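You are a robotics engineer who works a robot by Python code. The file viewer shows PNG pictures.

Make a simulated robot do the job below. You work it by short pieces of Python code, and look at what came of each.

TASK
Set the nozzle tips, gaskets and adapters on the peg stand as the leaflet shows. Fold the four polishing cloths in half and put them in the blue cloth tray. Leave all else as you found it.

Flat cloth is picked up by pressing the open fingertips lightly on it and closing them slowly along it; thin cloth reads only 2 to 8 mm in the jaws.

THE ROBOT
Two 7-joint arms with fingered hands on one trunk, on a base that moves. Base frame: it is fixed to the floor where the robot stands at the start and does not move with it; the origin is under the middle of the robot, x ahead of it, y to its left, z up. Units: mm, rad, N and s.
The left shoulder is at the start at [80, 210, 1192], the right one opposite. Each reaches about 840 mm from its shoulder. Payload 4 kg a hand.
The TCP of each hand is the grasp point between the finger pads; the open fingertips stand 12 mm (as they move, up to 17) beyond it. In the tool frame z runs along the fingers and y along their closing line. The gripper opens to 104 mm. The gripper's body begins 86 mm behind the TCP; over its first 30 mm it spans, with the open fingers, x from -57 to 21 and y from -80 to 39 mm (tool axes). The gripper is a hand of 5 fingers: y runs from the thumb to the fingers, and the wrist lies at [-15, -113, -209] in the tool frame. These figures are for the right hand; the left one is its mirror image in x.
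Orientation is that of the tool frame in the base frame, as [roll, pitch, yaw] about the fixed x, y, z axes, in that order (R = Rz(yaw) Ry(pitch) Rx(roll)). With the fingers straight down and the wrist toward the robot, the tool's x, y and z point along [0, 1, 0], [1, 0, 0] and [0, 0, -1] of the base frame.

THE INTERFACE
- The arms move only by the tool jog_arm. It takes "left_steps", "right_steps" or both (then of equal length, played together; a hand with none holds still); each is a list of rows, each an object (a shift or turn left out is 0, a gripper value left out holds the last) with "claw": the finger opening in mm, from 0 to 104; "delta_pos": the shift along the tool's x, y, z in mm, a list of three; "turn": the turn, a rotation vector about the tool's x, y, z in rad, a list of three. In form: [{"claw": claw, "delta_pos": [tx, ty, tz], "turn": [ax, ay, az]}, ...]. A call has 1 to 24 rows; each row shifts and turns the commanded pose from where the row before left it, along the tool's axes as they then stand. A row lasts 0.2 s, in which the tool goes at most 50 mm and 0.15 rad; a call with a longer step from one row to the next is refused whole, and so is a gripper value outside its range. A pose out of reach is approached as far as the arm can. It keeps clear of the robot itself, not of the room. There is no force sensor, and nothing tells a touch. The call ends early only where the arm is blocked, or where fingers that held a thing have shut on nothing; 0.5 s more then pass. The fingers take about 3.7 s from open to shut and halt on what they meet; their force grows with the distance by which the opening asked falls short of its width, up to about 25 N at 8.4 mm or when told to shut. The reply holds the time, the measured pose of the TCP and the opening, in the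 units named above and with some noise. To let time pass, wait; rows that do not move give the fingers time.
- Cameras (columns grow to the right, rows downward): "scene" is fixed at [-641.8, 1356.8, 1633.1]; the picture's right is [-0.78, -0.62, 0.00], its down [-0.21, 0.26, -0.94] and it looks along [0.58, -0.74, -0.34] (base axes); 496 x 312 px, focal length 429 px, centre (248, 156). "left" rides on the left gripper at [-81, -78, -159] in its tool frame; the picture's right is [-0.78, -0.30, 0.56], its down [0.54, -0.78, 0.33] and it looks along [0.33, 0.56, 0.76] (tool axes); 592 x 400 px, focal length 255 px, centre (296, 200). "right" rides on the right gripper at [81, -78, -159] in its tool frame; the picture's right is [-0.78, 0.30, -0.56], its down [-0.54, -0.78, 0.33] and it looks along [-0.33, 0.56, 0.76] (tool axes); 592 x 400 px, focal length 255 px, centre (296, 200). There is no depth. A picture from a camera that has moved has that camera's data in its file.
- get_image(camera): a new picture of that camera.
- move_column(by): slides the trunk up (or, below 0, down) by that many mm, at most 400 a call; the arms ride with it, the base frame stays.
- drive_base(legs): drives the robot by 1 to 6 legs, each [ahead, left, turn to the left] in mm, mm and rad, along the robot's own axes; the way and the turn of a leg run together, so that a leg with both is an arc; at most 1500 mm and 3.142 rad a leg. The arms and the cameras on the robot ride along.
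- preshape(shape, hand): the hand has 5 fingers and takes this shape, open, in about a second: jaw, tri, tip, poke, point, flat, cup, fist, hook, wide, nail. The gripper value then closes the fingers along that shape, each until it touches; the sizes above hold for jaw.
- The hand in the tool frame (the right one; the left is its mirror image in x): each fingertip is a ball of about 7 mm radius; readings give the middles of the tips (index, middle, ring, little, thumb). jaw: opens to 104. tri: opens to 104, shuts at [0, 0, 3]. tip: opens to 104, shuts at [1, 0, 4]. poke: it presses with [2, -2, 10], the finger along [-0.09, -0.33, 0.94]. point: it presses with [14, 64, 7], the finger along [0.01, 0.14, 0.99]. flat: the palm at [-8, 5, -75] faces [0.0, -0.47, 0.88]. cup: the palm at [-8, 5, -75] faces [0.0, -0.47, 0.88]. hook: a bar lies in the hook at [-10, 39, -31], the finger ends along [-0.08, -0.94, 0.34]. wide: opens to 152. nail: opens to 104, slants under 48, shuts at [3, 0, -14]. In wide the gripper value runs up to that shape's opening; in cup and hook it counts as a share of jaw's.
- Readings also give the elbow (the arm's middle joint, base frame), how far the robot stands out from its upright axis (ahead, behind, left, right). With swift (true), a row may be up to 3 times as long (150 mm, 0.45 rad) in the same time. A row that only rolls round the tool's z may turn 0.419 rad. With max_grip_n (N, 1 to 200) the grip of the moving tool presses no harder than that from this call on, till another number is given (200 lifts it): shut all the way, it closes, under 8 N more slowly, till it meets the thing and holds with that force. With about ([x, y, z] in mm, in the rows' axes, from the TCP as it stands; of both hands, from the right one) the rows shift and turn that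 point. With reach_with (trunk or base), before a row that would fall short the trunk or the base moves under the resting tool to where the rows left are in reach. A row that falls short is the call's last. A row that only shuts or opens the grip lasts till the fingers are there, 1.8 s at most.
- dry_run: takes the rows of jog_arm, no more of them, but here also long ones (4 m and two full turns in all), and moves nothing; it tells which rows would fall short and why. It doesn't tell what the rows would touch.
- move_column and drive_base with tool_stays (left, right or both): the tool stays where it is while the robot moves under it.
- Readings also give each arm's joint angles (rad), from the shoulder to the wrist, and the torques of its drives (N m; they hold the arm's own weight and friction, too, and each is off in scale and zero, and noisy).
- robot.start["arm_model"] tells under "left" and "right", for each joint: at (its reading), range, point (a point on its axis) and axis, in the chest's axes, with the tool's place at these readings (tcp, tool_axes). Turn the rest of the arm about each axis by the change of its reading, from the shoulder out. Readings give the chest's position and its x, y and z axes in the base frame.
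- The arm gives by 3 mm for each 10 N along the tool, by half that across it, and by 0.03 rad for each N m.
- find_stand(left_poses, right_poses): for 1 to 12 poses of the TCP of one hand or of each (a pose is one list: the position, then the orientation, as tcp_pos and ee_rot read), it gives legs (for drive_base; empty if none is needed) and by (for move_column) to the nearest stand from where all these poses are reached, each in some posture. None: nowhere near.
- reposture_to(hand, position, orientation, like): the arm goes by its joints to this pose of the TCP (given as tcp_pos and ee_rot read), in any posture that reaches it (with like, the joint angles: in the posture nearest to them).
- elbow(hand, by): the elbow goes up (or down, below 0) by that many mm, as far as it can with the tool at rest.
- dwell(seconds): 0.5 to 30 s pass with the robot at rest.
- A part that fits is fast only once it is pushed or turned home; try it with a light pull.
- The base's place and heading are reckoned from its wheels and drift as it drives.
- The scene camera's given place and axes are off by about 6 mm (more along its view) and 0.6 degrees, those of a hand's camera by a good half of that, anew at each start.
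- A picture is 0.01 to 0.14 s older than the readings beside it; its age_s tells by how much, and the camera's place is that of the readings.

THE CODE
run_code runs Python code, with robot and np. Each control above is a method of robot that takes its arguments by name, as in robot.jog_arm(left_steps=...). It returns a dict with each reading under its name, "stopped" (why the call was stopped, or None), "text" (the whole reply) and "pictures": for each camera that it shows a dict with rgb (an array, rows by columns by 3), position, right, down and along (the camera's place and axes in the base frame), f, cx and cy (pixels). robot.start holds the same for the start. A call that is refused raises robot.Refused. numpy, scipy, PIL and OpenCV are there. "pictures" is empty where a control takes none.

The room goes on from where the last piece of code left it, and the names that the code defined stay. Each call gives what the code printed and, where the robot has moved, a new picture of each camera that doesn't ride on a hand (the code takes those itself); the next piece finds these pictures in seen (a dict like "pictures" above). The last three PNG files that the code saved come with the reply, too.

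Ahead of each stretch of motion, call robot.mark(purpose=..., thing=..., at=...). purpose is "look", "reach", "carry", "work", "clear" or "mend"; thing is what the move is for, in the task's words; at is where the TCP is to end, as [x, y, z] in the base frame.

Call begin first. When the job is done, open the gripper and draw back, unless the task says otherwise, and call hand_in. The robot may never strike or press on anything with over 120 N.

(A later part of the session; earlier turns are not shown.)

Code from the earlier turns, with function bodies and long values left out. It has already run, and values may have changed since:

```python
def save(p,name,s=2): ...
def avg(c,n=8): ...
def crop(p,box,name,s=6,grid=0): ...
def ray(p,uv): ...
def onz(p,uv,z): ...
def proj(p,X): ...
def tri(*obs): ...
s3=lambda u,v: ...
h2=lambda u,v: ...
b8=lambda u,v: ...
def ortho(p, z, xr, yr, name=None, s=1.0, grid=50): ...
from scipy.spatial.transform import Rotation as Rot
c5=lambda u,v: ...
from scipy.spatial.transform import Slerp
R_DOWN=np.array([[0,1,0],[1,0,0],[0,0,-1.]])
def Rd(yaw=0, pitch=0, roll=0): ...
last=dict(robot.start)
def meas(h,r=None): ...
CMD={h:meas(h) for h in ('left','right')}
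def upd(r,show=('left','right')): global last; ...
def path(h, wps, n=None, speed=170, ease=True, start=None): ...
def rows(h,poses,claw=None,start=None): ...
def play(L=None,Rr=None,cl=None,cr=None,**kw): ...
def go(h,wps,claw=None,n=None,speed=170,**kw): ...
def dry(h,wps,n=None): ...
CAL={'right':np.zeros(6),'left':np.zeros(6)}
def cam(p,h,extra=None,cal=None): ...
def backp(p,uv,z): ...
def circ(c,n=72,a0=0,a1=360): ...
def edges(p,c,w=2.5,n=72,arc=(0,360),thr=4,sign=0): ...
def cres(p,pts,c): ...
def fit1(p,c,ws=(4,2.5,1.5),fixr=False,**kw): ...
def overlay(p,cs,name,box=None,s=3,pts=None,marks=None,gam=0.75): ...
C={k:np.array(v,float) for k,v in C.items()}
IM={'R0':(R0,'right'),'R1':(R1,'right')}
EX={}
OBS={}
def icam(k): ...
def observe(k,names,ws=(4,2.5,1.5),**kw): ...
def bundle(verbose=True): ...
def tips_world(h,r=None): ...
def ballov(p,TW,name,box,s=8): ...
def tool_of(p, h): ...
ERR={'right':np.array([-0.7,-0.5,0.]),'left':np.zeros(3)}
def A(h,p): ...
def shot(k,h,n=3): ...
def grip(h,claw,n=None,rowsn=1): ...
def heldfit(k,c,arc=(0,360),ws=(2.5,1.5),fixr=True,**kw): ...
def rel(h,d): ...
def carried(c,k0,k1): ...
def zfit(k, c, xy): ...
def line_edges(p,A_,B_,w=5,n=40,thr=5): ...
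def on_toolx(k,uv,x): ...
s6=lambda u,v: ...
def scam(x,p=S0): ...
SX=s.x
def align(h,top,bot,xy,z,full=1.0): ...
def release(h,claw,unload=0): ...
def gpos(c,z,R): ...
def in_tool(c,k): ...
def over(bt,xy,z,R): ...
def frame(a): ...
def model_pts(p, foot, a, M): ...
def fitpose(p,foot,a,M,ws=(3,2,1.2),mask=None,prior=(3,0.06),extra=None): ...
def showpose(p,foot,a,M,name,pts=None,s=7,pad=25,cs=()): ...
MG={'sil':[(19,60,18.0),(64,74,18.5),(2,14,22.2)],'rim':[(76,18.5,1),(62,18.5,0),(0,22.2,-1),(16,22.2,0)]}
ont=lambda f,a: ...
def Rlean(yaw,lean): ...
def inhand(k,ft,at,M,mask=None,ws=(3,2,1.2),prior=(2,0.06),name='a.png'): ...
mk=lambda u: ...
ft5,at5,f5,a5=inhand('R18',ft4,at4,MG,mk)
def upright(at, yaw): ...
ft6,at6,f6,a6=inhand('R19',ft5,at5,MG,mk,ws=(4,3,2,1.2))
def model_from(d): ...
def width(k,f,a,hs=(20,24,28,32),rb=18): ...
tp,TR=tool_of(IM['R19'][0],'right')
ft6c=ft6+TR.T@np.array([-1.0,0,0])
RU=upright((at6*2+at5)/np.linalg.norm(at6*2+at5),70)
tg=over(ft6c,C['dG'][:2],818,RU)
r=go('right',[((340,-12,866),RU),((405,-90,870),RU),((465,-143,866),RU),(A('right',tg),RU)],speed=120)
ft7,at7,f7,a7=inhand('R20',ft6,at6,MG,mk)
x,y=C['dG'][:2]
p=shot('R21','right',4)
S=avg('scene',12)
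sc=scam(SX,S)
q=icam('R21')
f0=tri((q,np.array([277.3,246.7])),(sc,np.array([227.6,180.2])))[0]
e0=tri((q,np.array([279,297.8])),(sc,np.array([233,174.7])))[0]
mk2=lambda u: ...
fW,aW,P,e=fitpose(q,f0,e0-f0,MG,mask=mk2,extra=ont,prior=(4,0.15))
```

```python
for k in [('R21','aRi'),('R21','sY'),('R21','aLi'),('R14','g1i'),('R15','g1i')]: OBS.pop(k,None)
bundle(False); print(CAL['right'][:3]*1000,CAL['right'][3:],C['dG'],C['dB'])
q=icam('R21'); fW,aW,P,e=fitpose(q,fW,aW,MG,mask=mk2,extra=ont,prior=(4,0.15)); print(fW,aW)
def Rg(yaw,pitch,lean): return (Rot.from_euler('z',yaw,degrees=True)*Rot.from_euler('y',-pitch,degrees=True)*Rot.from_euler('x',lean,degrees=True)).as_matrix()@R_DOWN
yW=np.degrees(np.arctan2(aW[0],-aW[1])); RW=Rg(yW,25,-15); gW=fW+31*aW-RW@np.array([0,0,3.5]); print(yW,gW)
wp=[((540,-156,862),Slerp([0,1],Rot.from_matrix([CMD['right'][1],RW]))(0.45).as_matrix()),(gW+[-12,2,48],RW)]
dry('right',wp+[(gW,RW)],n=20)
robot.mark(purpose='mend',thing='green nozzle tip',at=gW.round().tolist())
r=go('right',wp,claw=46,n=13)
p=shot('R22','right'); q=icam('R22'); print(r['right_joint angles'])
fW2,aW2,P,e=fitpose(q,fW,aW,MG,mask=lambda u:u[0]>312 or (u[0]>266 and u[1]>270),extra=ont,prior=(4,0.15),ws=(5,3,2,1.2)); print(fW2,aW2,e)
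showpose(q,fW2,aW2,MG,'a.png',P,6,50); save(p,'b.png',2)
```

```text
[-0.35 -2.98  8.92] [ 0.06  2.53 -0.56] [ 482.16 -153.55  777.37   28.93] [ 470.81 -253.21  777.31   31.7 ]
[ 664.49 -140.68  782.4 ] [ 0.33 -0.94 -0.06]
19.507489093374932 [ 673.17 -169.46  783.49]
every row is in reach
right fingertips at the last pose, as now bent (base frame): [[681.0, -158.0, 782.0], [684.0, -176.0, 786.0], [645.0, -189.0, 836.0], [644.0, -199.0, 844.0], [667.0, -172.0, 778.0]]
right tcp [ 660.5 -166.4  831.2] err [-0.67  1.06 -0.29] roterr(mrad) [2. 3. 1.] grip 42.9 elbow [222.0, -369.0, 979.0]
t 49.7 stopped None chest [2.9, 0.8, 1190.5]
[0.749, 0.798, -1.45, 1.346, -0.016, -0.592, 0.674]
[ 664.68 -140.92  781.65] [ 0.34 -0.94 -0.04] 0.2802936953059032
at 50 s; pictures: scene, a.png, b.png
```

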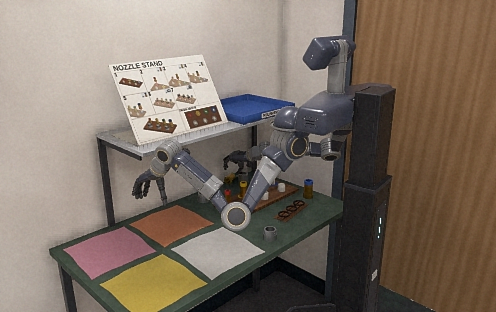

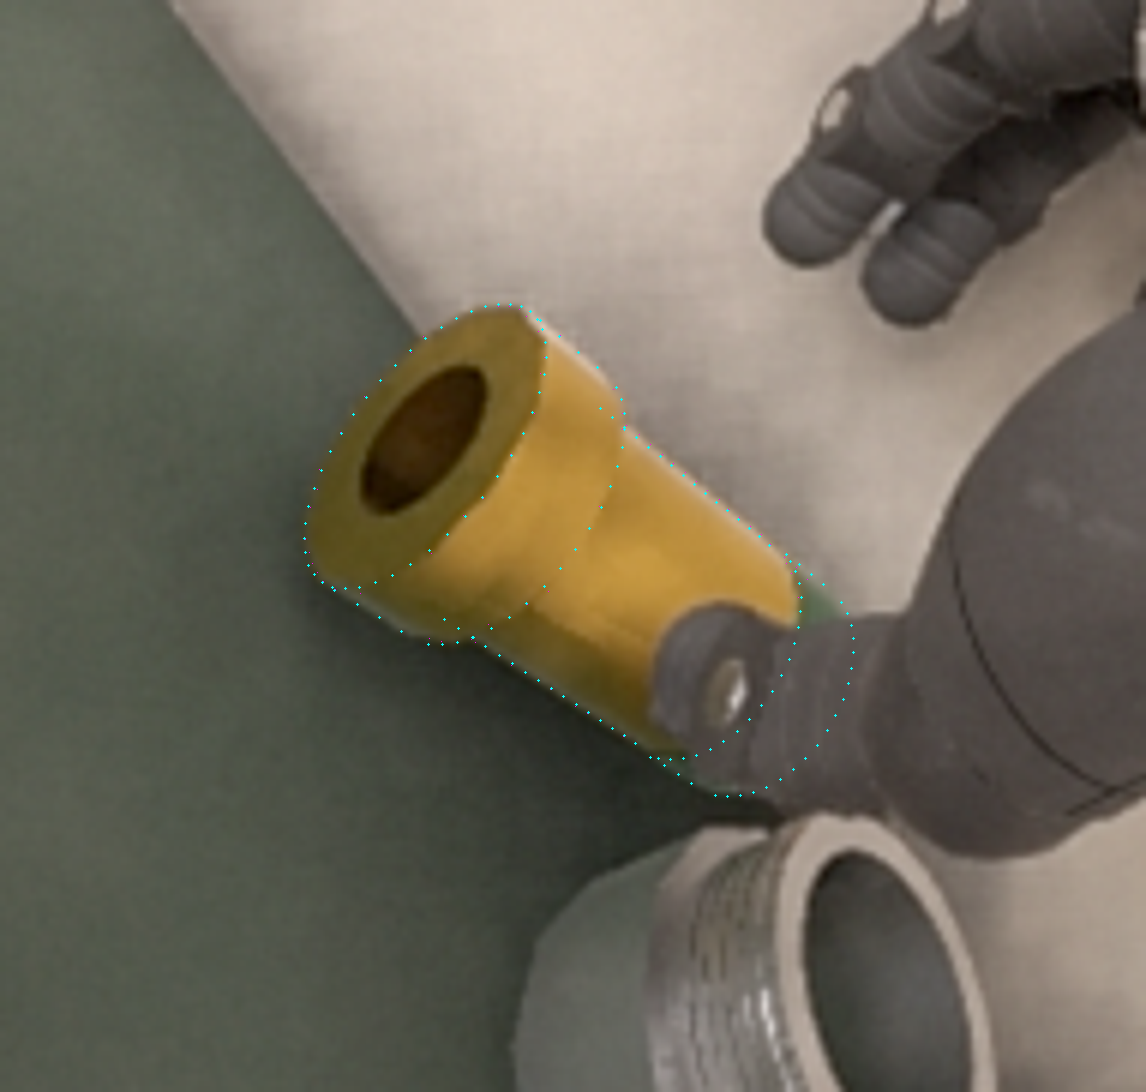

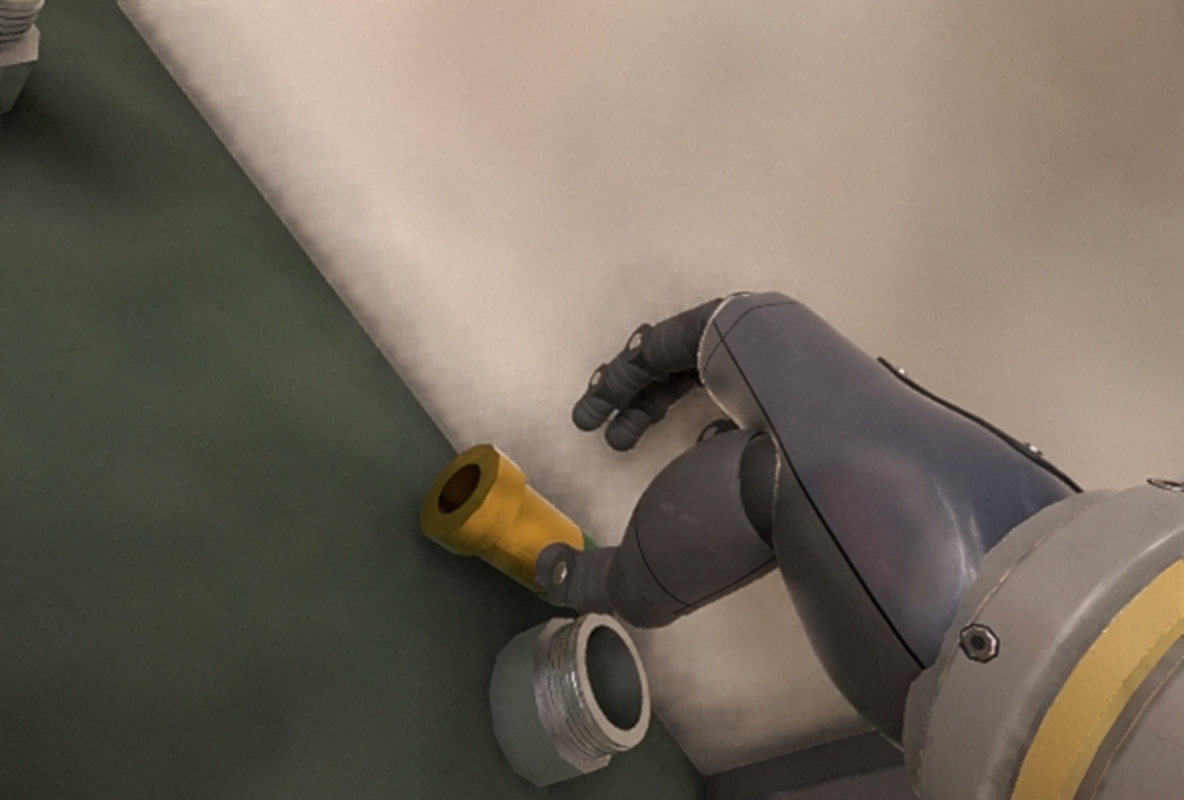

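```python
ERR['right']=np.array([-0.6,1.0,-0.3])
gW=fW2+31*aW2-RW@np.array([0,0,3.5])+[0,0,0.5]
r=go('right',[(A('right',gW-27*RW[:,2]),RW),(A('right',gW),RW)],claw=47,n=6)
if np.linalg.norm(meas('right')[0]-gW)<2.5:
    r=grip('right',0,8)
p=shot('R23','right'); q=icam('R23')
f8,a8,P,e=fitpose(q,fW2,aW2,MG,mask=lambda u:u[0]>312 or (u[0]>268 and u[1]>258),extra=ont,prior=(4,0.15),ws=(4,2,1.2)); print(f8,a8,e,in_tool(f8+31*a8,'R23'))
showpose(q,f8,a8,MG,'a.png',P,6,40); print(last['right_joint torques'])
```

```text
right tcp [ 673.  -169.4  786.3] err [-1.05  1.32  2.03] roterr(mrad) [1. 2. 2.] grip 45.8 elbow [223.0, -349.0, 966.0]
t 51.4 stopped None chest [1.8, 1.1, 1190.6]
right tcp [ 673.8 -170.7  784.2] err [-0.25  0.02 -0.07] roterr(mrad) [1. 2. 2.] grip 29.9 elbow [223.0, -349.0, 965.0]
t 52.9 stopped None chest [3.1, 0.8, 1190.5]
[[8.8, 20.8, 3.9], [-8.9, 21.1, 4.1], [-24.8, -7.4, -60.4], [-36.5, -7.2, -65.7], [-0.7, -24.8, 3.1]]
[ 663.03 -141.73  781.21] [ 0.36 -0.93 -0.04] 0.28481432049215105 [ 0.63 -1.43  4.12]
[-0.26, 7.65, 4.75, 3.57, -0.71, 0.47, 0.11]
at 53 s; pictures: scene, a.png
```

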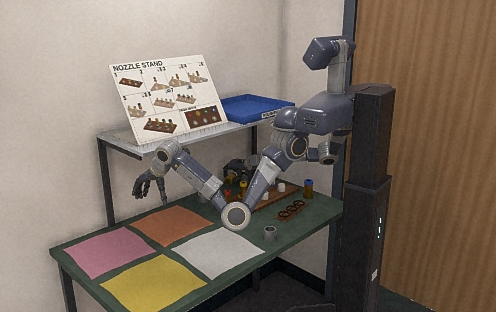

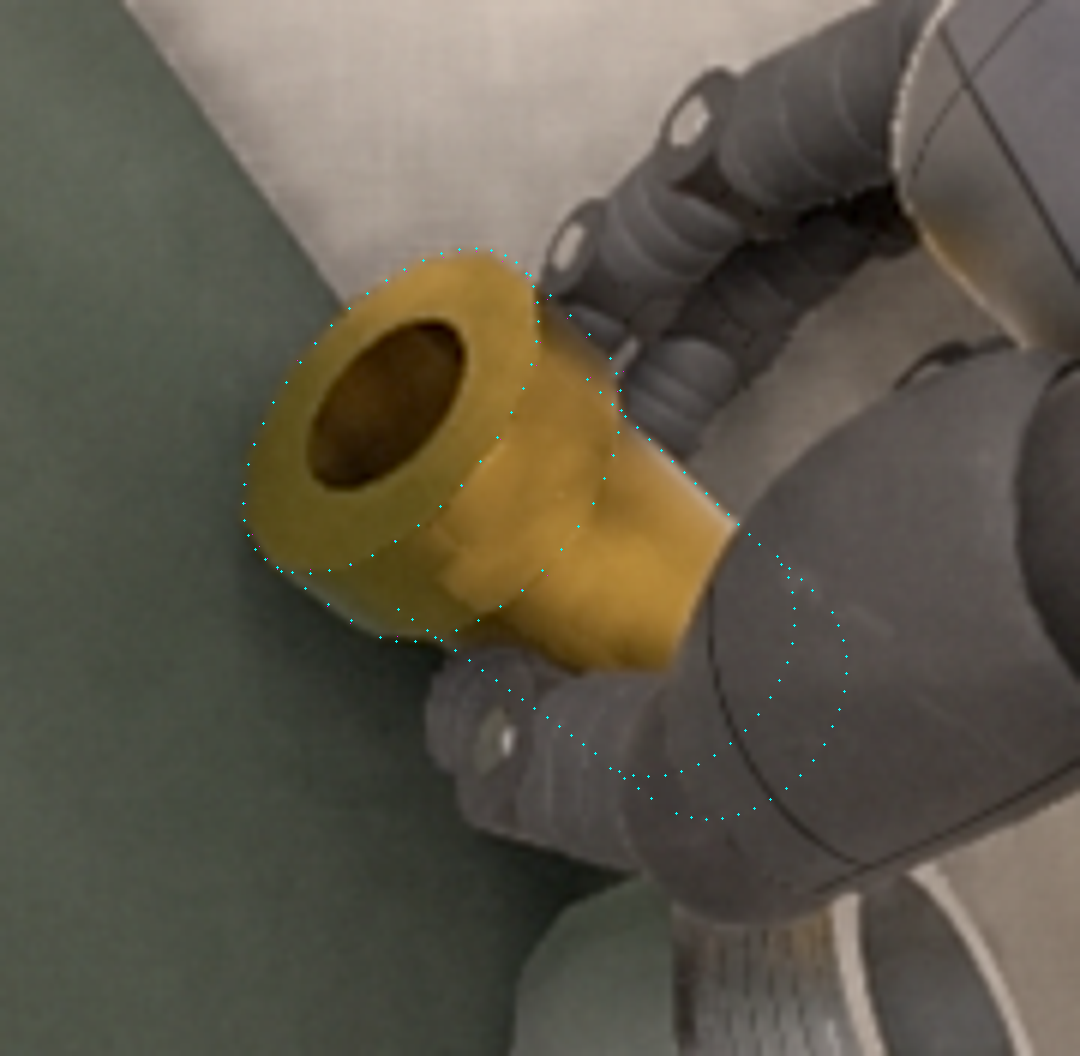

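```python
ft8=in_tool(f8,'R23'); at8=tool_of(IM['R23'][0],'right')[1].T@a8
R2_=Rg(-1,10,-15)
r=go('right',[(rel('right',(-5,10,5)),RW),(rel('right',(-24,55,6)),Rg(14,21,-15)),((600,-63,789),R2_)],n=10)
p=shot('R24','right'); print(r['right_fingertips'],r['right_joint torques'])
mk3=lambda u:u[0]>312 or (u[0]>268 and u[1]>258)
ft9,at9,f9,a9=inhand('R24',ft8,at8,MG,mk3,ws=(4,3,2,1.2)); print(f9,a9)
```

```text
right tcp [599.9 -62.8 789.6] err [-0.1  0.2  0.6] roterr(mrad) [-3. -2.  1.] grip 28.1 elbow [268.0, -260.0, 962.0]
t 55.2 stopped None chest [3.4, 1.3, 1191.0]
[[8.8, 20.8, 3.9], [-8.9, 21.1, 4.1], [-25.0, -4.6, -66.6], [-36.9, -6.0, -69.5], [-0.7, -24.8, 3.1]] [-0.54, 8.86, 4.14, 3.91, -1.98, 0.11, 0.14]
foot in tool [30.13 -1.29 -4.37] shift [-0.08  0.48  0.76] axis [-0.95  0.01  0.33] turn deg [-0.05  1.59 -0.23] res 0.2
[599.64 -32.37 785.91] [ 0.01 -1.   -0.06]
at 55 s; pictures: scene, a.png
```

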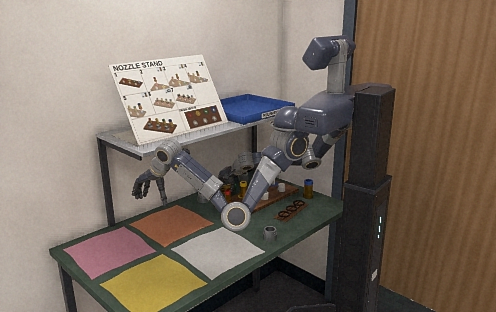

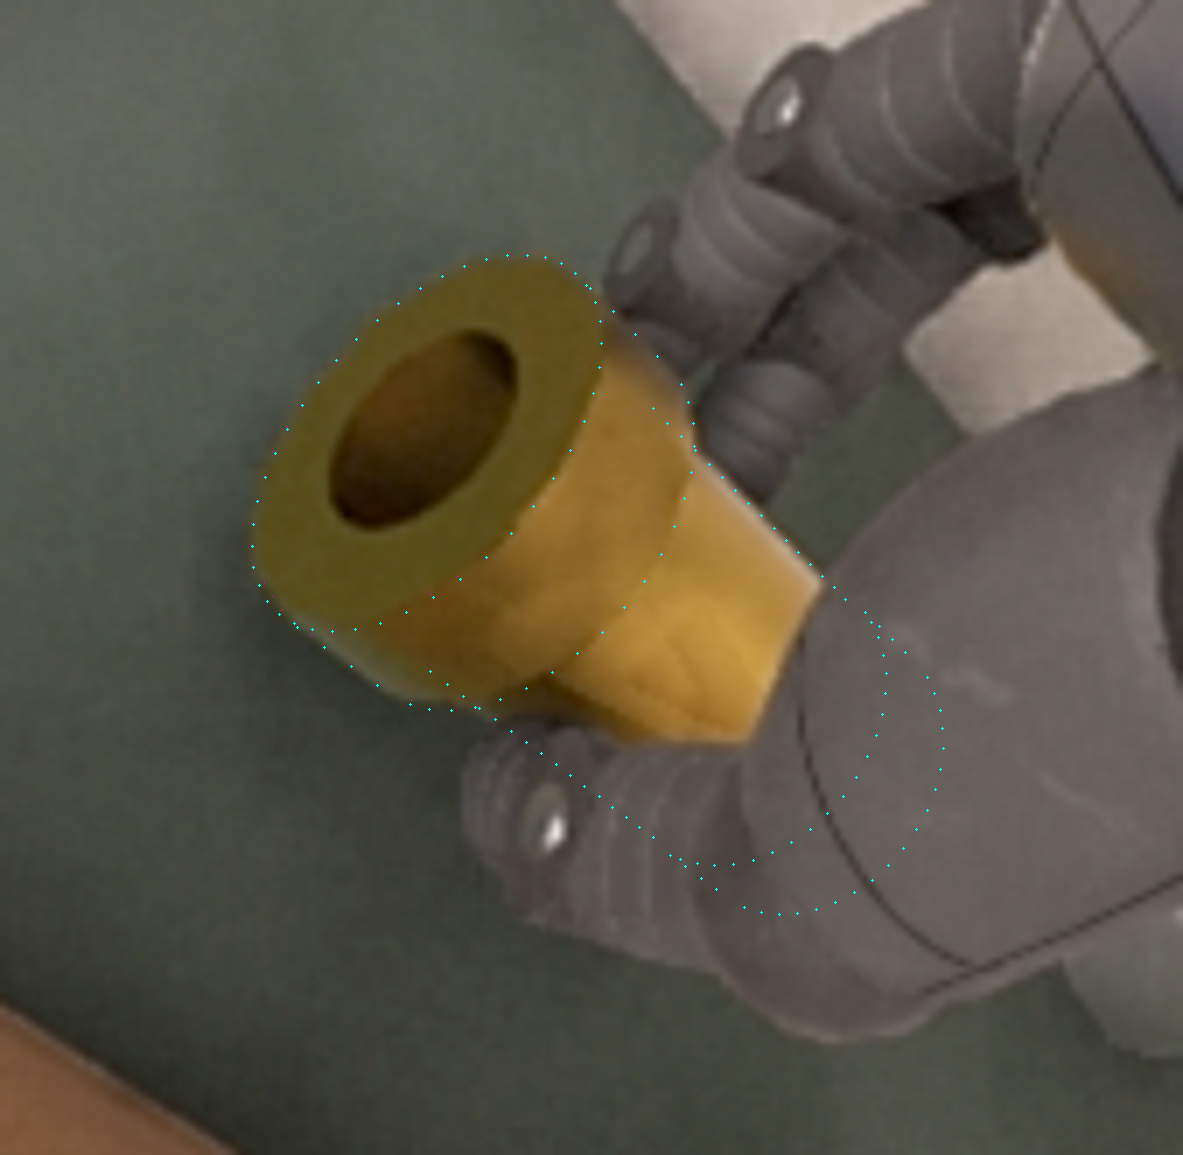

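```python
r=go('right',[(rel('right',(0,0,-4.0)),None)],n=2)
release('right',50)
p=shot('R25','right',2); f10,a10,P,e=fitpose(icam('R25'),f9-[0,0,4],a9,MG,mask=mk3,extra=ont,prior=(4,0.15),ws=(4,2,1.2)); print(f10,a10,e)
y10=np.degrees(np.arctan2(a10[0],-a10[1])); RP=Rg(y10,0,44); ERR['right']=np.array([0,0.2,0.3])
gP=f10+42*a10-RP@np.array([0,0,3.5])
Rm=Slerp([0,1],Rot.from_matrix([CMD['right'][1],RP]))(0.55).as_matrix()
r=go('right',[(A('right',(gP+CMD['right'][0])/2+[0,-3,4]),Rm),(A('right',gP),RP)],n=10)
p=shot('R26','right'); q=icam('R26')
mk4=lambda u:u[0]>315 or (u[0]>268 and u[1]>262)
f11,a11,P,e=fitpose(q,f10,a10,MG,mask=mk4,extra=ont,prior=(4,0.15),ws=(4,2,1.2)); print(f11,a11,e,in_tool(f11+42*a11,'R26'))
showpose(q,f11,a11,MG,'a.png',P,6,40)
```

```text
right tcp [599.8 -62.1 785.7] err [-0.2  0.9  0.7] roterr(mrad) [-4. -4.  3.] grip 28.1 elbow [270.0, -262.0, 964.0]
t 56.1 stopped None chest [3.3, 1.5, 1191.0]
right tcp [599.8 -61.9 785. ] err [-0.2  1.1  0. ] roterr(mrad) [-3. -2.  3.] grip 49.9 elbow [270.0, -261.0, 964.0]
t 57.6 stopped None chest [3.0, 1.4, 1191.0]
[599.15 -31.35 781.82] [ 0.11 -0.99 -0.04] 0.35302341372450335
right tcp [604.7 -75.3 781.9] err [ 0.56  0.36 -0.32] roterr(mrad) [ 2. -0.  0.] grip 49.9 elbow [216.0, -315.0, 945.0]
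t 60.1 stopped None chest [2.9, 0.9, 1191.7]
[604.22 -31.52 781.88] [-0.01 -1.   -0.04] 0.2643705261454234 [ 0.06 -0.33  2.61]
at 60 s; pictures: scene, a.png
```

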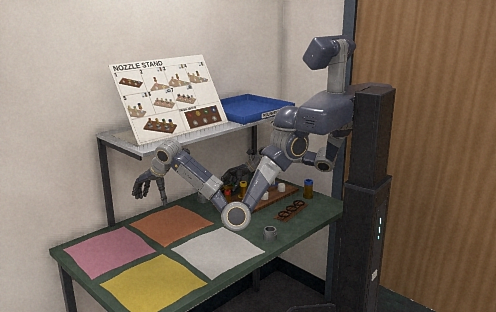

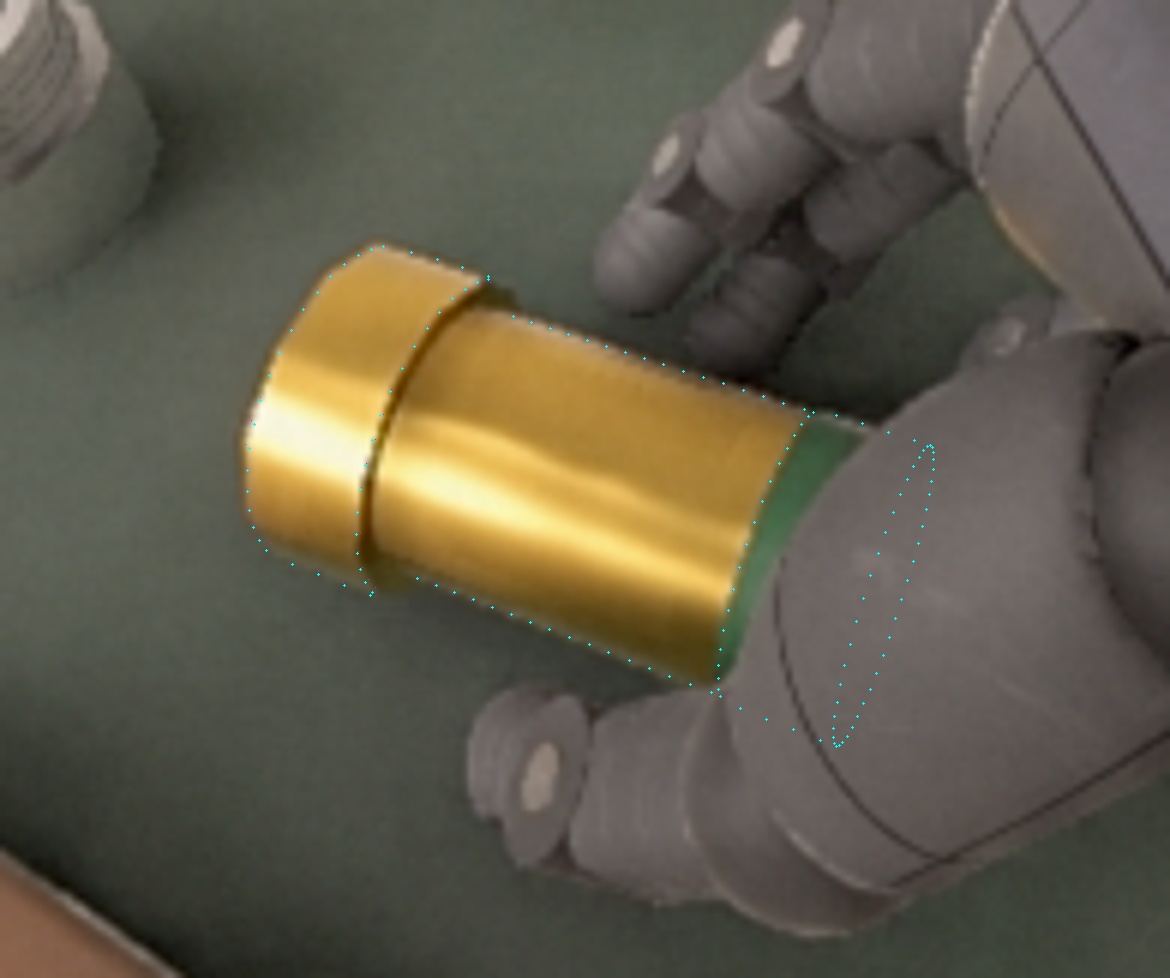

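```python
RP=Rg(-0.5,0,44); ERR['right']=np.array([0.5,0.3,-0.3]); gP=f11+42*a11-RP@np.array([0,0,3.2])
r=go('right',[(A('right',gP),RP)],claw=44,n=2)
r=grip('right',0,9)
p=shot('R27','right'); q=icam('R27')
f12,a12,P,e=fitpose(q,f11,a11,MG,mask=mk4,extra=ont,prior=(4,0.15),ws=(3,2,1.2)); print(f12,a12,e,in_tool(f12+42*a12,'R27'))
ft12=in_tool(f12,'R27'); at12=tool_of(IM['R27'][0],'right')[1].T@a12
r=go('right',[(rel('right',(0,-2,12)),Rg(3,0,32))],n=4)
p=shot('R28','right'); print(r['right_fingertips'])
ft13,at13,f13,a13=inhand('R28',ft12,at12,MG,mk4,ws=(4,3,2,1.2)); print(f13,a13,'mid',ft13+42*at13)
```

```text
right tcp [604.1 -75.5 783. ] err [0.75 0.5  0.38] roterr(mrad) [ 3.  2. -3.] grip 43.2 elbow [198.0, -316.0, 936.0]
t 60.9 stopped None chest [2.9, 0.9, 1191.4]
right tcp [603.9 -75.8 783. ] err [0.55 0.2  0.38] roterr(mrad) [ 2.  2. -1.] grip 29.9 elbow [198.0, -316.0, 936.0]
t 62.4 stopped None chest [2.7, 0.8, 1191.4]
[[7.4, 21.2, 3.8], [-9.1, 22.0, 4.2], [-25.7, -7.1, -60.0], [-35.9, -8.3, -64.9], [0.4, -23.2, 2.8]]
[603.96 -32.3  781.71] [-0.01 -1.   -0.04] 0.20339237374596508 [-0.99 -0.24  3.4 ]
right tcp [603.7 -77.6 794.3] err [ 0.35  0.4  -0.32] roterr(mrad) [-2.  1. -0.] grip 29.3 elbow [218.0, -324.0, 950.0]
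t 63.5 stopped None chest [3.2, 1.0, 1191.4]
[[9.4, 22.2, 4.3], [-9.1, 22.0, 4.2], [-25.5, -4.8, -64.6], [-37.8, -5.5, -71.6], [0.4, -23.2, 2.8]]
foot in tool [27.9  -0.1  34.27] shift [-2.45  0.2   2.9 ] axis [-0.72  0.01 -0.7 ] turn deg [ 0.21 -2.32 -0.24] res 0.2
[601.16 -35.85 779.84] [ 0.06 -0.98  0.21] mid [-2.28  0.2   5.06]
at 64 s; pictures: scene, a.png
```

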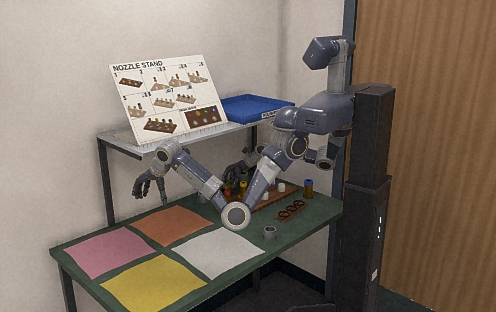

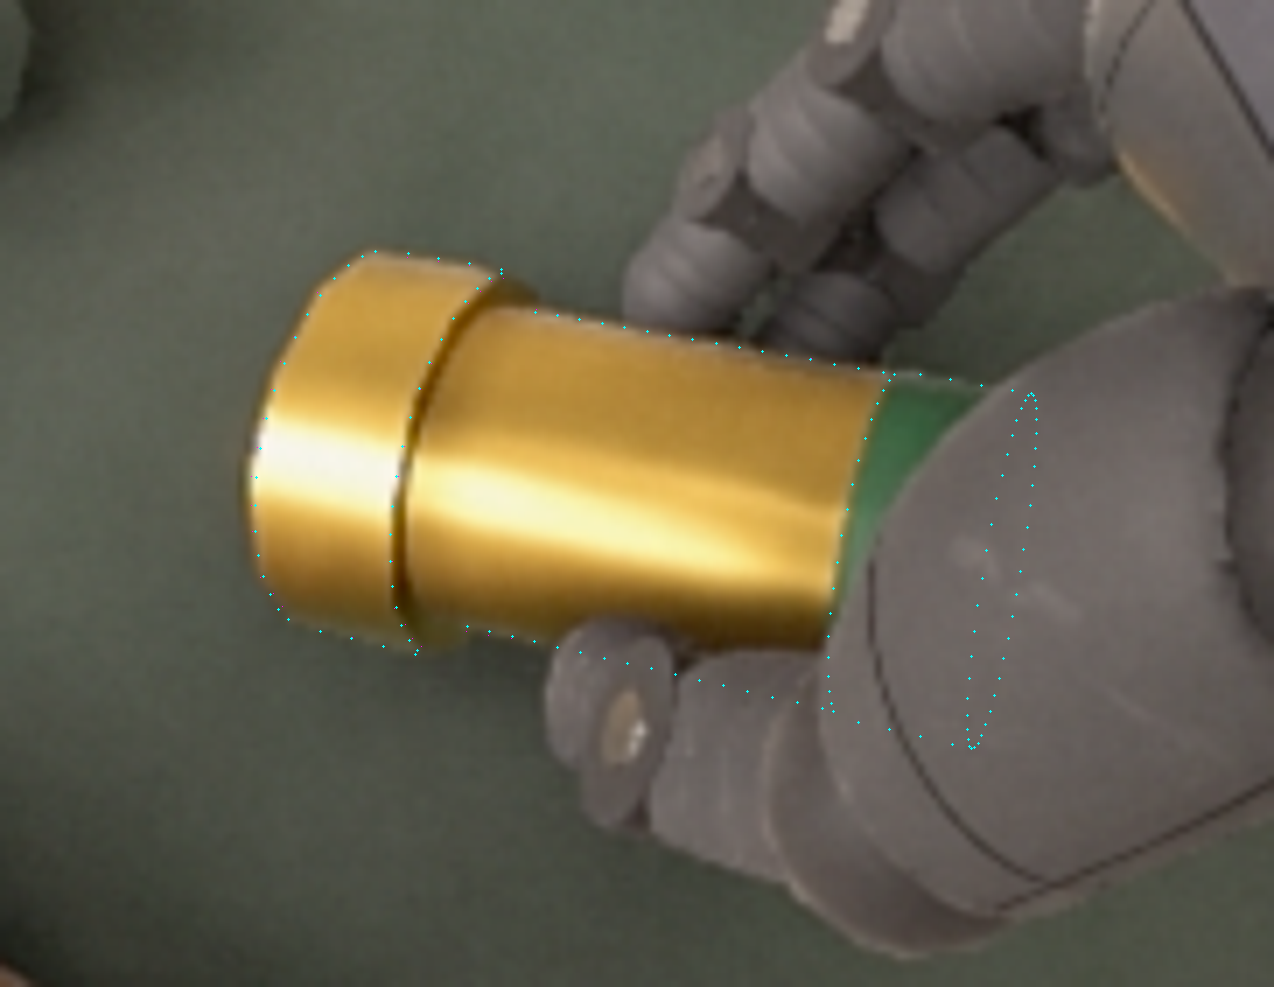

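```python
ftc=ft13+np.array([0.7,0,-1.0]); RU=upright(at13,55); R0_=CMD['right'][1]
sl=Slerp([0,1],Rot.from_matrix([R0_,RU])); wps=[]
for s in (0.15,0.3,0.5,0.7,0.85,1.0):
    R_=sl(s).as_matrix(); a=R_@at13; zf=760+2.5+22.5*np.sqrt(max(0,1-a[2]**2))
    xy=CMD['right'][0][:2]*(1-s)+np.array([597,-135])*s
    wps.append((np.r_[xy,zf-(R_@ftc)[2]],R_))
print([w[0].round(0).tolist() for w in wps])
r=go('right',wps,n=15)
p=shot('R29','right'); print(r['right_fingertips'])
if not r['stopped']:
    ft14,at14,f14,a14=inhand('R29',ft13,at13,MG,mk4,ws=(4,3,2,1.2)); print(f14,a14,'mid',ft14+42*at14)
```

```text
[[602.0, -87.0, 804.0], [601.0, -95.0, 809.0], [600.0, -106.0, 813.0], [599.0, -118.0, 813.0], [598.0, -126.0, 811.0], [597.0, -135.0, 806.0]]
right tcp [ 597.  -134.1  806.9] err [0.   0.9  0.44] roterr(mrad) [-3. -2. -1.] grip 29.0 elbow [208.0, -367.0, 969.0]
t 67.0 stopped None chest [3.2, 0.8, 1190.8]
[[8.9, 20.6, 4.4], [-8.8, 23.1, 3.3], [-24.8, -3.9, -65.0], [-37.8, -5.5, -71.6], [0.0, -22.0, 3.0]]
foot in tool [22.57 -0.25 40.4 ] shift [-5.33 -0.16  6.13] axis [-0.6   0.03 -0.8 ] turn deg [ 0.74 -9.04 -0.86] res 0.2
[ 607.55 -141.12  762.72] [-0.12  0.11  0.99] mid [-2.61  0.87  6.8 ]
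at 67 s; pictures: scene, a.png
```

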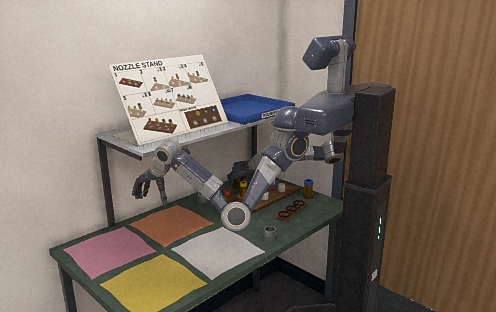

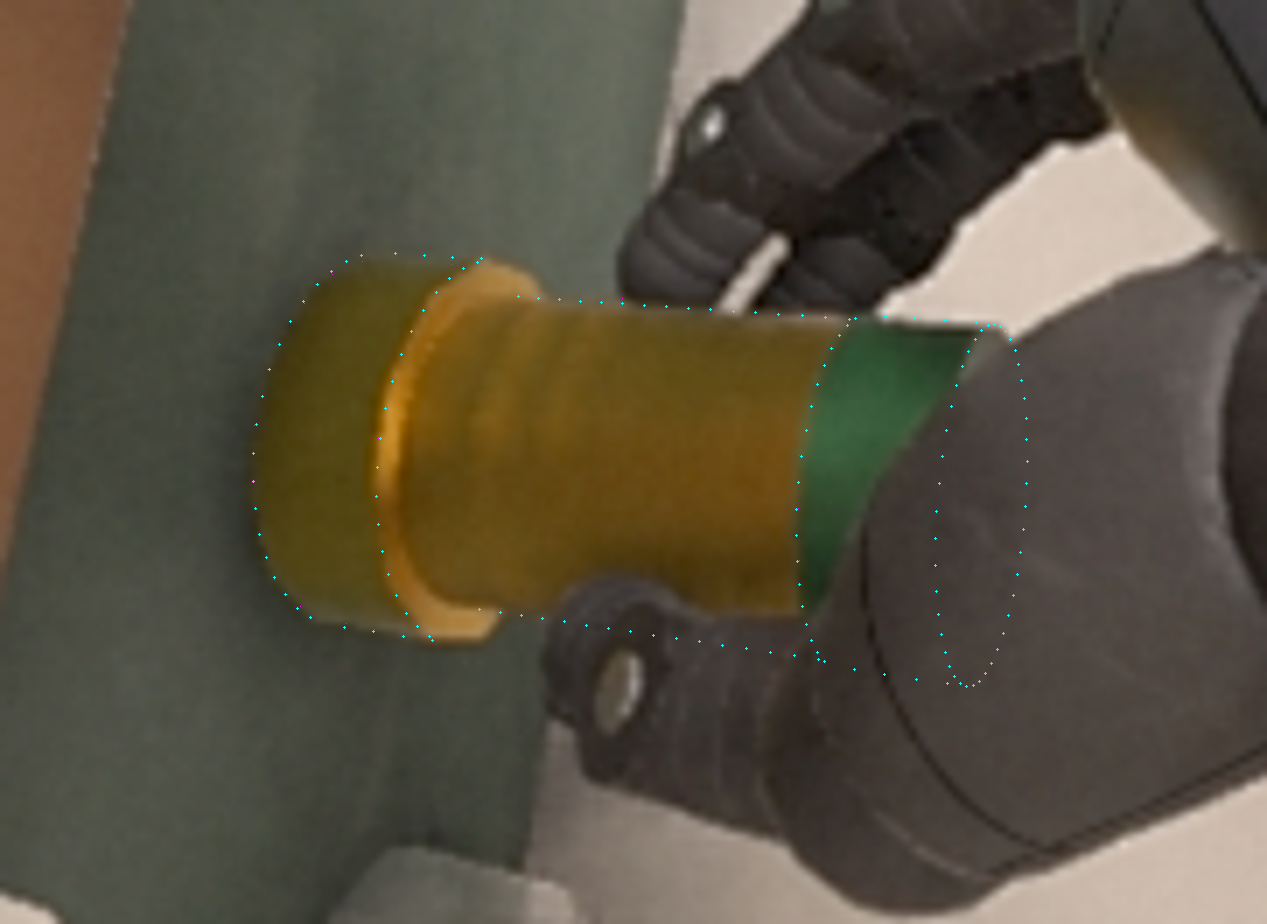

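```python
w=align('right',f14+76*a14,f14,f14[:2],760.3); print(w[0])
r=go('right',[w],n=3)
release('right',54)
p=shot('R30','right'); q=icam('R30')
up=lambda f,a:np.array([(f[2]-760)/0.4,a[0]/0.005,a[1]/0.005])
f15,a15,P,e=fitpose(q,np.r_[f14[:2],760],[0,0,1.],MG,mask=mk4,extra=up,prior=(5,0.15),ws=(5,3,2,1.2)); print(f15,a15,e)
showpose(q,f15,a15,MG,'a.png',P,6,40)
```

```text
[ 602.36 -139.85  805.48]
right tcp [ 602.6 -139.1  805.1] err [ 0.24  0.75 -0.38] roterr(mrad) [-1.  0.  3.] grip 29.0 elbow [228.0, -384.0, 996.0]
t 68.1 stopped None chest [3.1, 0.7, 1191.0]
right tcp [ 602.7 -139.   805.6] err [0.34 0.85 0.12] roterr(mrad) [-2. -1.  3.] grip 53.4 elbow [228.0, -384.0, 996.0]
t 69.8 stopped None chest [2.9, 0.8, 1191.0]
[ 607.77 -140.97  759.3 ] [-0. -0.  1.] 0.22012292811418616
at 70 s; pictures: scene, a.png
```

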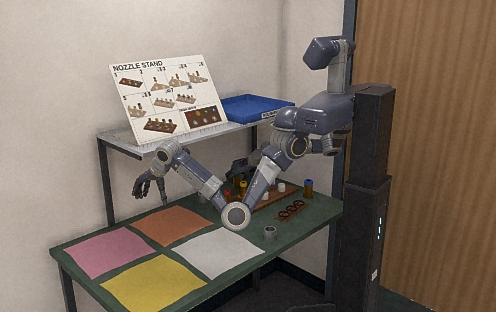

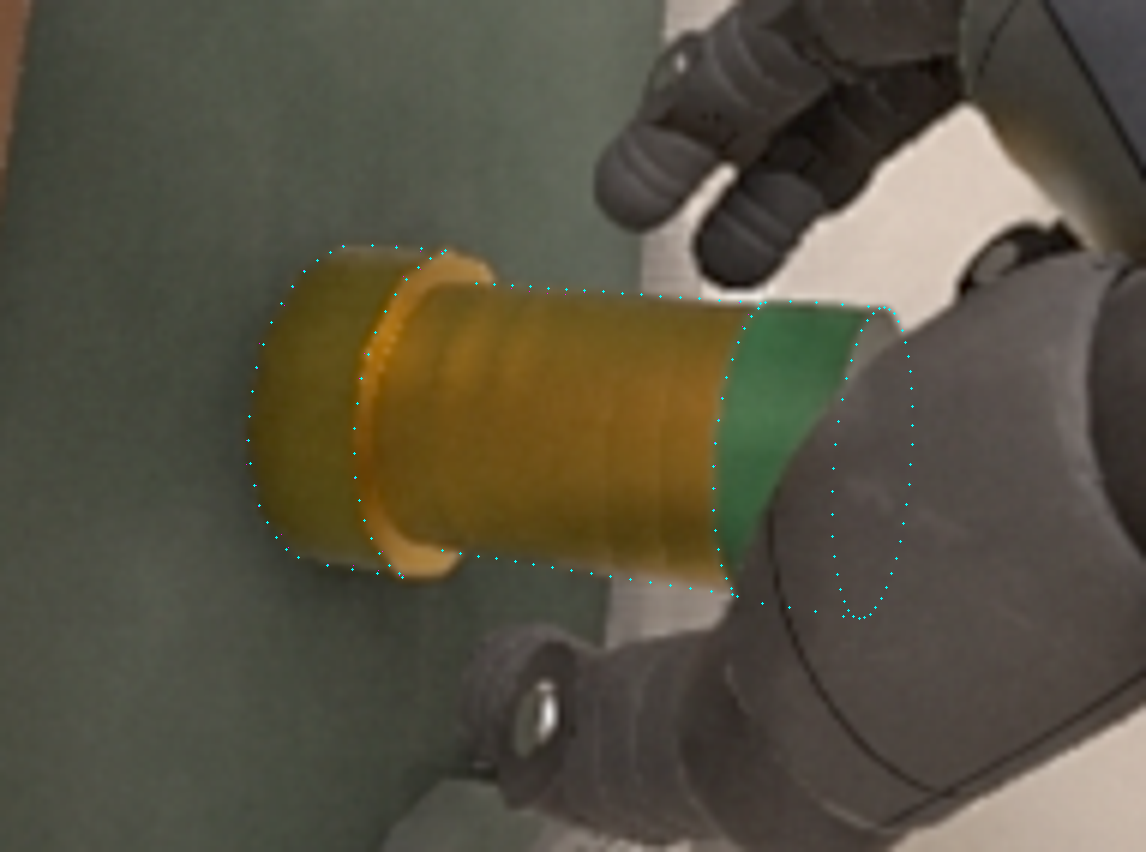

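```python
ERR['right']=np.array([0.2,0.5,0.1]); RT=Rd(0); c=np.array([f15[0],f15[1]])
g=gpos(c,812,RT); Rm=Slerp([0,1],Rot.from_matrix([CMD['right'][1],RT]))(0.5).as_matrix()
r=go('right',[(A('right',np.r_[c,814]-Rm@np.array([0,1,3.7])),Rm),(A('right',g),RT)],claw=54,n=11)
p=shot('R31','right'); q=icam('R31')
t31,P,e=fit1(q,[c[0],c[1],835.6,18.5],(3,1.5),fixr=True,arc=(-30,150)); b31,Pb,e2=heldfit('R31',[c[0],c[1],760,22.2],arc=(60,200),ws=(3,1.5))
ti,Pi,e3=heldfit('R31',[c[0],c[1],835.6,11.65],ws=(3,1.5))
print(t31,e,ti,e3,b31,e2,in_tool(ti,'R31')); overlay(q,[t31,ti,b31],'a.png',(210,160,380,330),6,np.vstack([P,Pb,Pi]))
```

```text
right tcp [ 606.9 -140.9  815.1] err [ 0.53  0.57 -0.5 ] roterr(mrad) [-0.  2.  1.] grip 53.4 elbow [248.0, -324.0, 970.0]
t 72.5 stopped None chest [3.0, 1.0, 1191.4]
[ 607.73 -141.08  835.6    18.5 ] 0.22382400876318617 [ 607.65 -140.97  835.6    11.65] 0.24838414087518862 [ 608.19 -141.38  760.     22.2 ] 0.3203100553808066 [ -0.21   0.74 -20.41]
at 72 s; pictures: scene, a.png
```

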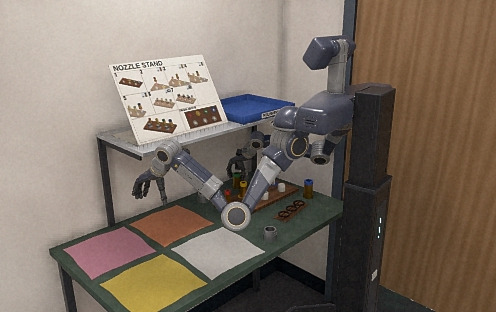

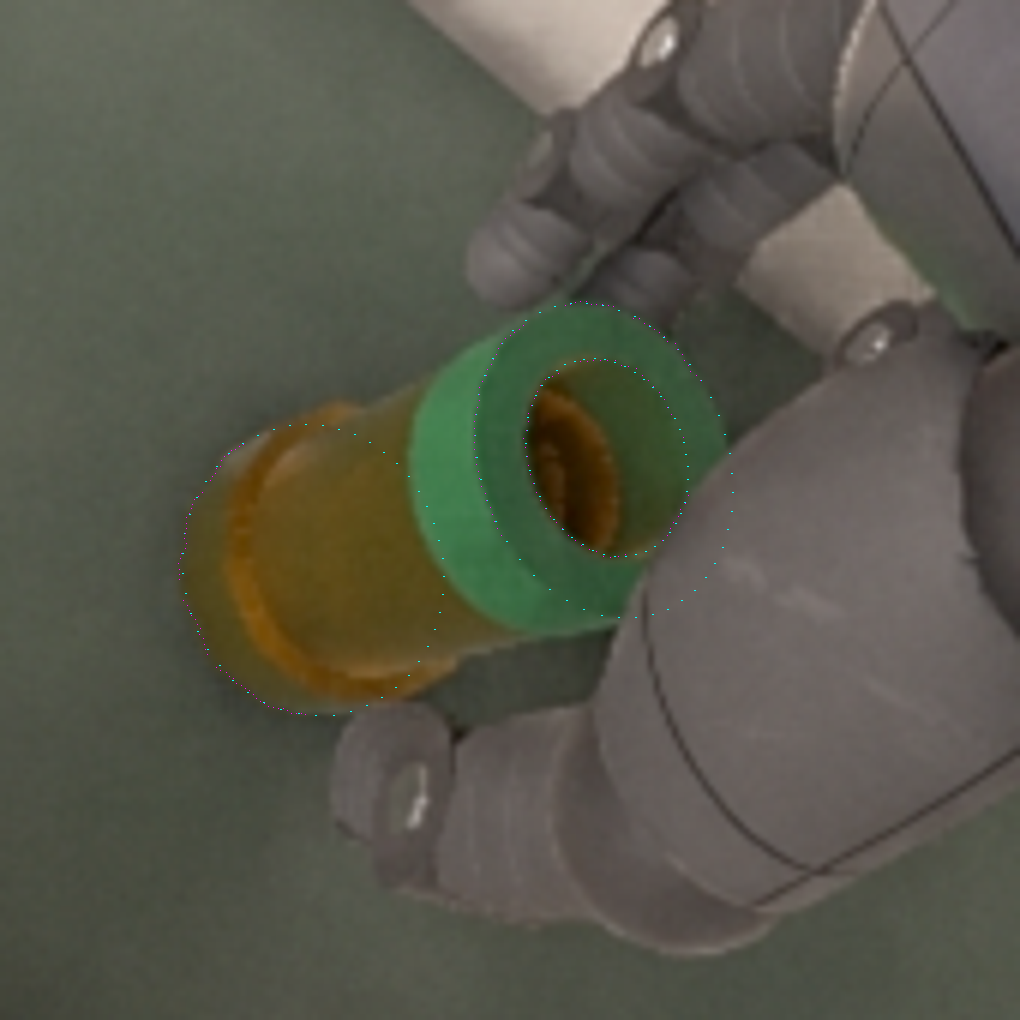

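```python
r=grip('right',0,10)
def hold(k,top,bot,ref,arcT=(-30,150),arcB=(60,200)):
    pt=carried(top,ref,k); pb=carried(bot,ref,k); q=cam(IM[k][0],IM[k][1])
    t=fit1(q,pt,(4,2.5,1.5),fixr=True,arc=arcT)[0]; b=fit1(q,pb,(4,2.5,1.5),fixr=True,arc=arcB)[0]
    print(k,'top',t[:3],'d',(t-pt)[:2],'bottom',b[:3],'d',(b-pb)[:2]); return t,b
shot('R32','right',2); t32,b32=hold('R32',t31,b31,'R31')
r=go('right',[(rel('right',(0,0,12)),None)],n=3)
shot('R33','right',2); t33,b33=hold('R33',t31,b31,'R31'); print(r['right_fingertips'])
r=robot.dwell(seconds=1.5); upd(r,['right'])
shot('R34','right',2); t34,b34=hold('R34',t31,b31,'R31'); print(r['right_fingertips'])
overlay(cam(IM['R34'][0],'right'),[t34,b34],'a.png',(210,160,380,330),6)
```

```text
right tcp [ 606.8 -140.7  815.5] err [ 0.43  0.77 -0.1 ] roterr(mrad) [-0.  2.  3.] grip 29.3 elbow [248.0, -324.0, 970.0]
t 74.4 stopped None chest [3.0, 1.0, 1191.4]
[[7.6, 20.9, 5.2], [-8.7, 20.8, 4.2], [-25.0, -6.9, -60.2], [-35.3, -7.7, -66.1], [1.1, -23.8, 3.2]]
R32 top [ 606.12 -140.9   835.98] d [-1.48 -0.01] bottom [ 606.7  -141.17  760.37] d [-1.43  0.11]
right tcp [ 606.8 -141.   827.7] err [0.43 0.47 0.1 ] roterr(mrad) [-2.  2.  3.] grip 27.0 elbow [251.0, -326.0, 973.0]
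t 75.5 stopped None chest [3.5, 0.9, 1191.4]
R33 top [ 606.53 -141.66  848.23] d [-1.09 -0.21] bottom [ 606.18 -141.28  772.63] d [-1.93  0.58]
[[7.6, 20.9, 5.2], [-9.5, 20.6, 4.8], [-25.1, -5.1, -64.5], [-37.5, -5.8, -69.8], [-0.3, -22.4, 3.2]]
right tcp [ 606.8 -140.8  827.5] err [ 0.43  0.67 -0.1 ] roterr(mrad) [-0.  2.  3.] grip 27.0 elbow [251.0, -326.0, 973.0]
t 77.0 stopped None chest [3.4, 0.9, 1191.4]
R34 top [ 606.31 -141.24  848.01] d [-1.23  0.04] bottom [ 605.98 -141.02  772.4 ] d [-2.06  0.64]
[[7.6, 20.9, 5.2], [-9.5, 20.6, 4.8], [-25.9, -4.9, -66.0], [-37.1, -6.0, -70.5], [1.7, -23.0, 3.4]]
at 77 s; pictures: scene, a.png
```

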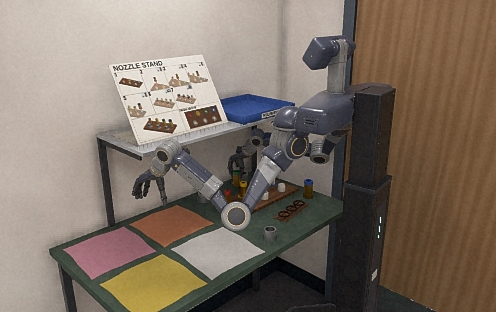

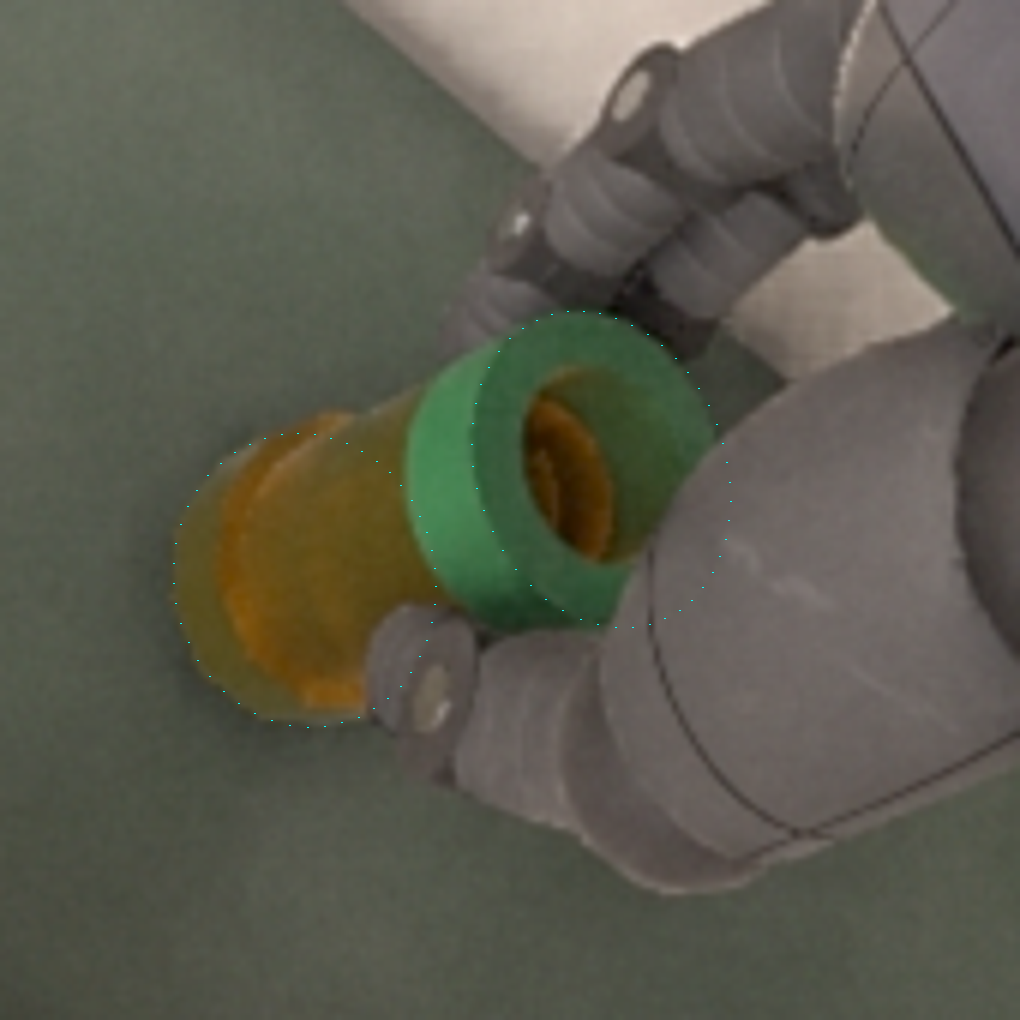

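```python
biasG=b31[:2]-ti[:2]; bt=in_tool(np.r_[b34[:2]-biasG,b34[2]],'R34'); ERR['right']=np.array([0.2,0.6,0.])
tg=over(bt,C['dG'][:2],821,RT); print(tg)
robot.mark(purpose='carry',thing='green nozzle tip',at=[*tg[:2].round(),833])
r=go('right',[((598,-142,858),RT),((545,-148,878),RT),(A('right',tg),RT)],speed=90)
p=shot('R35','right'); print(r['right_fingertips'])
if not r['stopped']:
    t35,b35=hold('R35',t34,b34,'R34'); q=cam(p,'right'); d35,P,e=fit1(q,C['dG'],(3,1.5),fixr=True); print('disc',d35,e,'foot',b35[:2]-biasG)
    overlay(q,[t35,b35,d35],'a.png',(190,160,380,330),6,P)
```

```text
[ 483.29 -153.91  876.2 ]
right tcp [ 483.8 -154.   876. ] err [ 0.71  0.51 -0.2 ] roterr(mrad) [-0.  2.  3.] grip 28.4 elbow [172.0, -342.0, 937.0]
t 79.4 stopped None chest [2.8, 0.8, 1191.4]
[[8.7, 20.0, 3.2], [-9.5, 20.6, 4.8], [-24.5, -3.6, -65.0], [-37.1, -6.0, -70.5], [0.5, -22.9, 2.7]]
R35 top [ 483.72 -155.23  896.47] d [ 0.29 -0.91] bottom [ 483.1  -153.    820.86] d [-0.03  1.03]
disc [ 482.83 -153.47  777.37   28.93] 0.263722913004931 foot [ 482.56 -152.59]
at 79 s; pictures: scene, a.png
```

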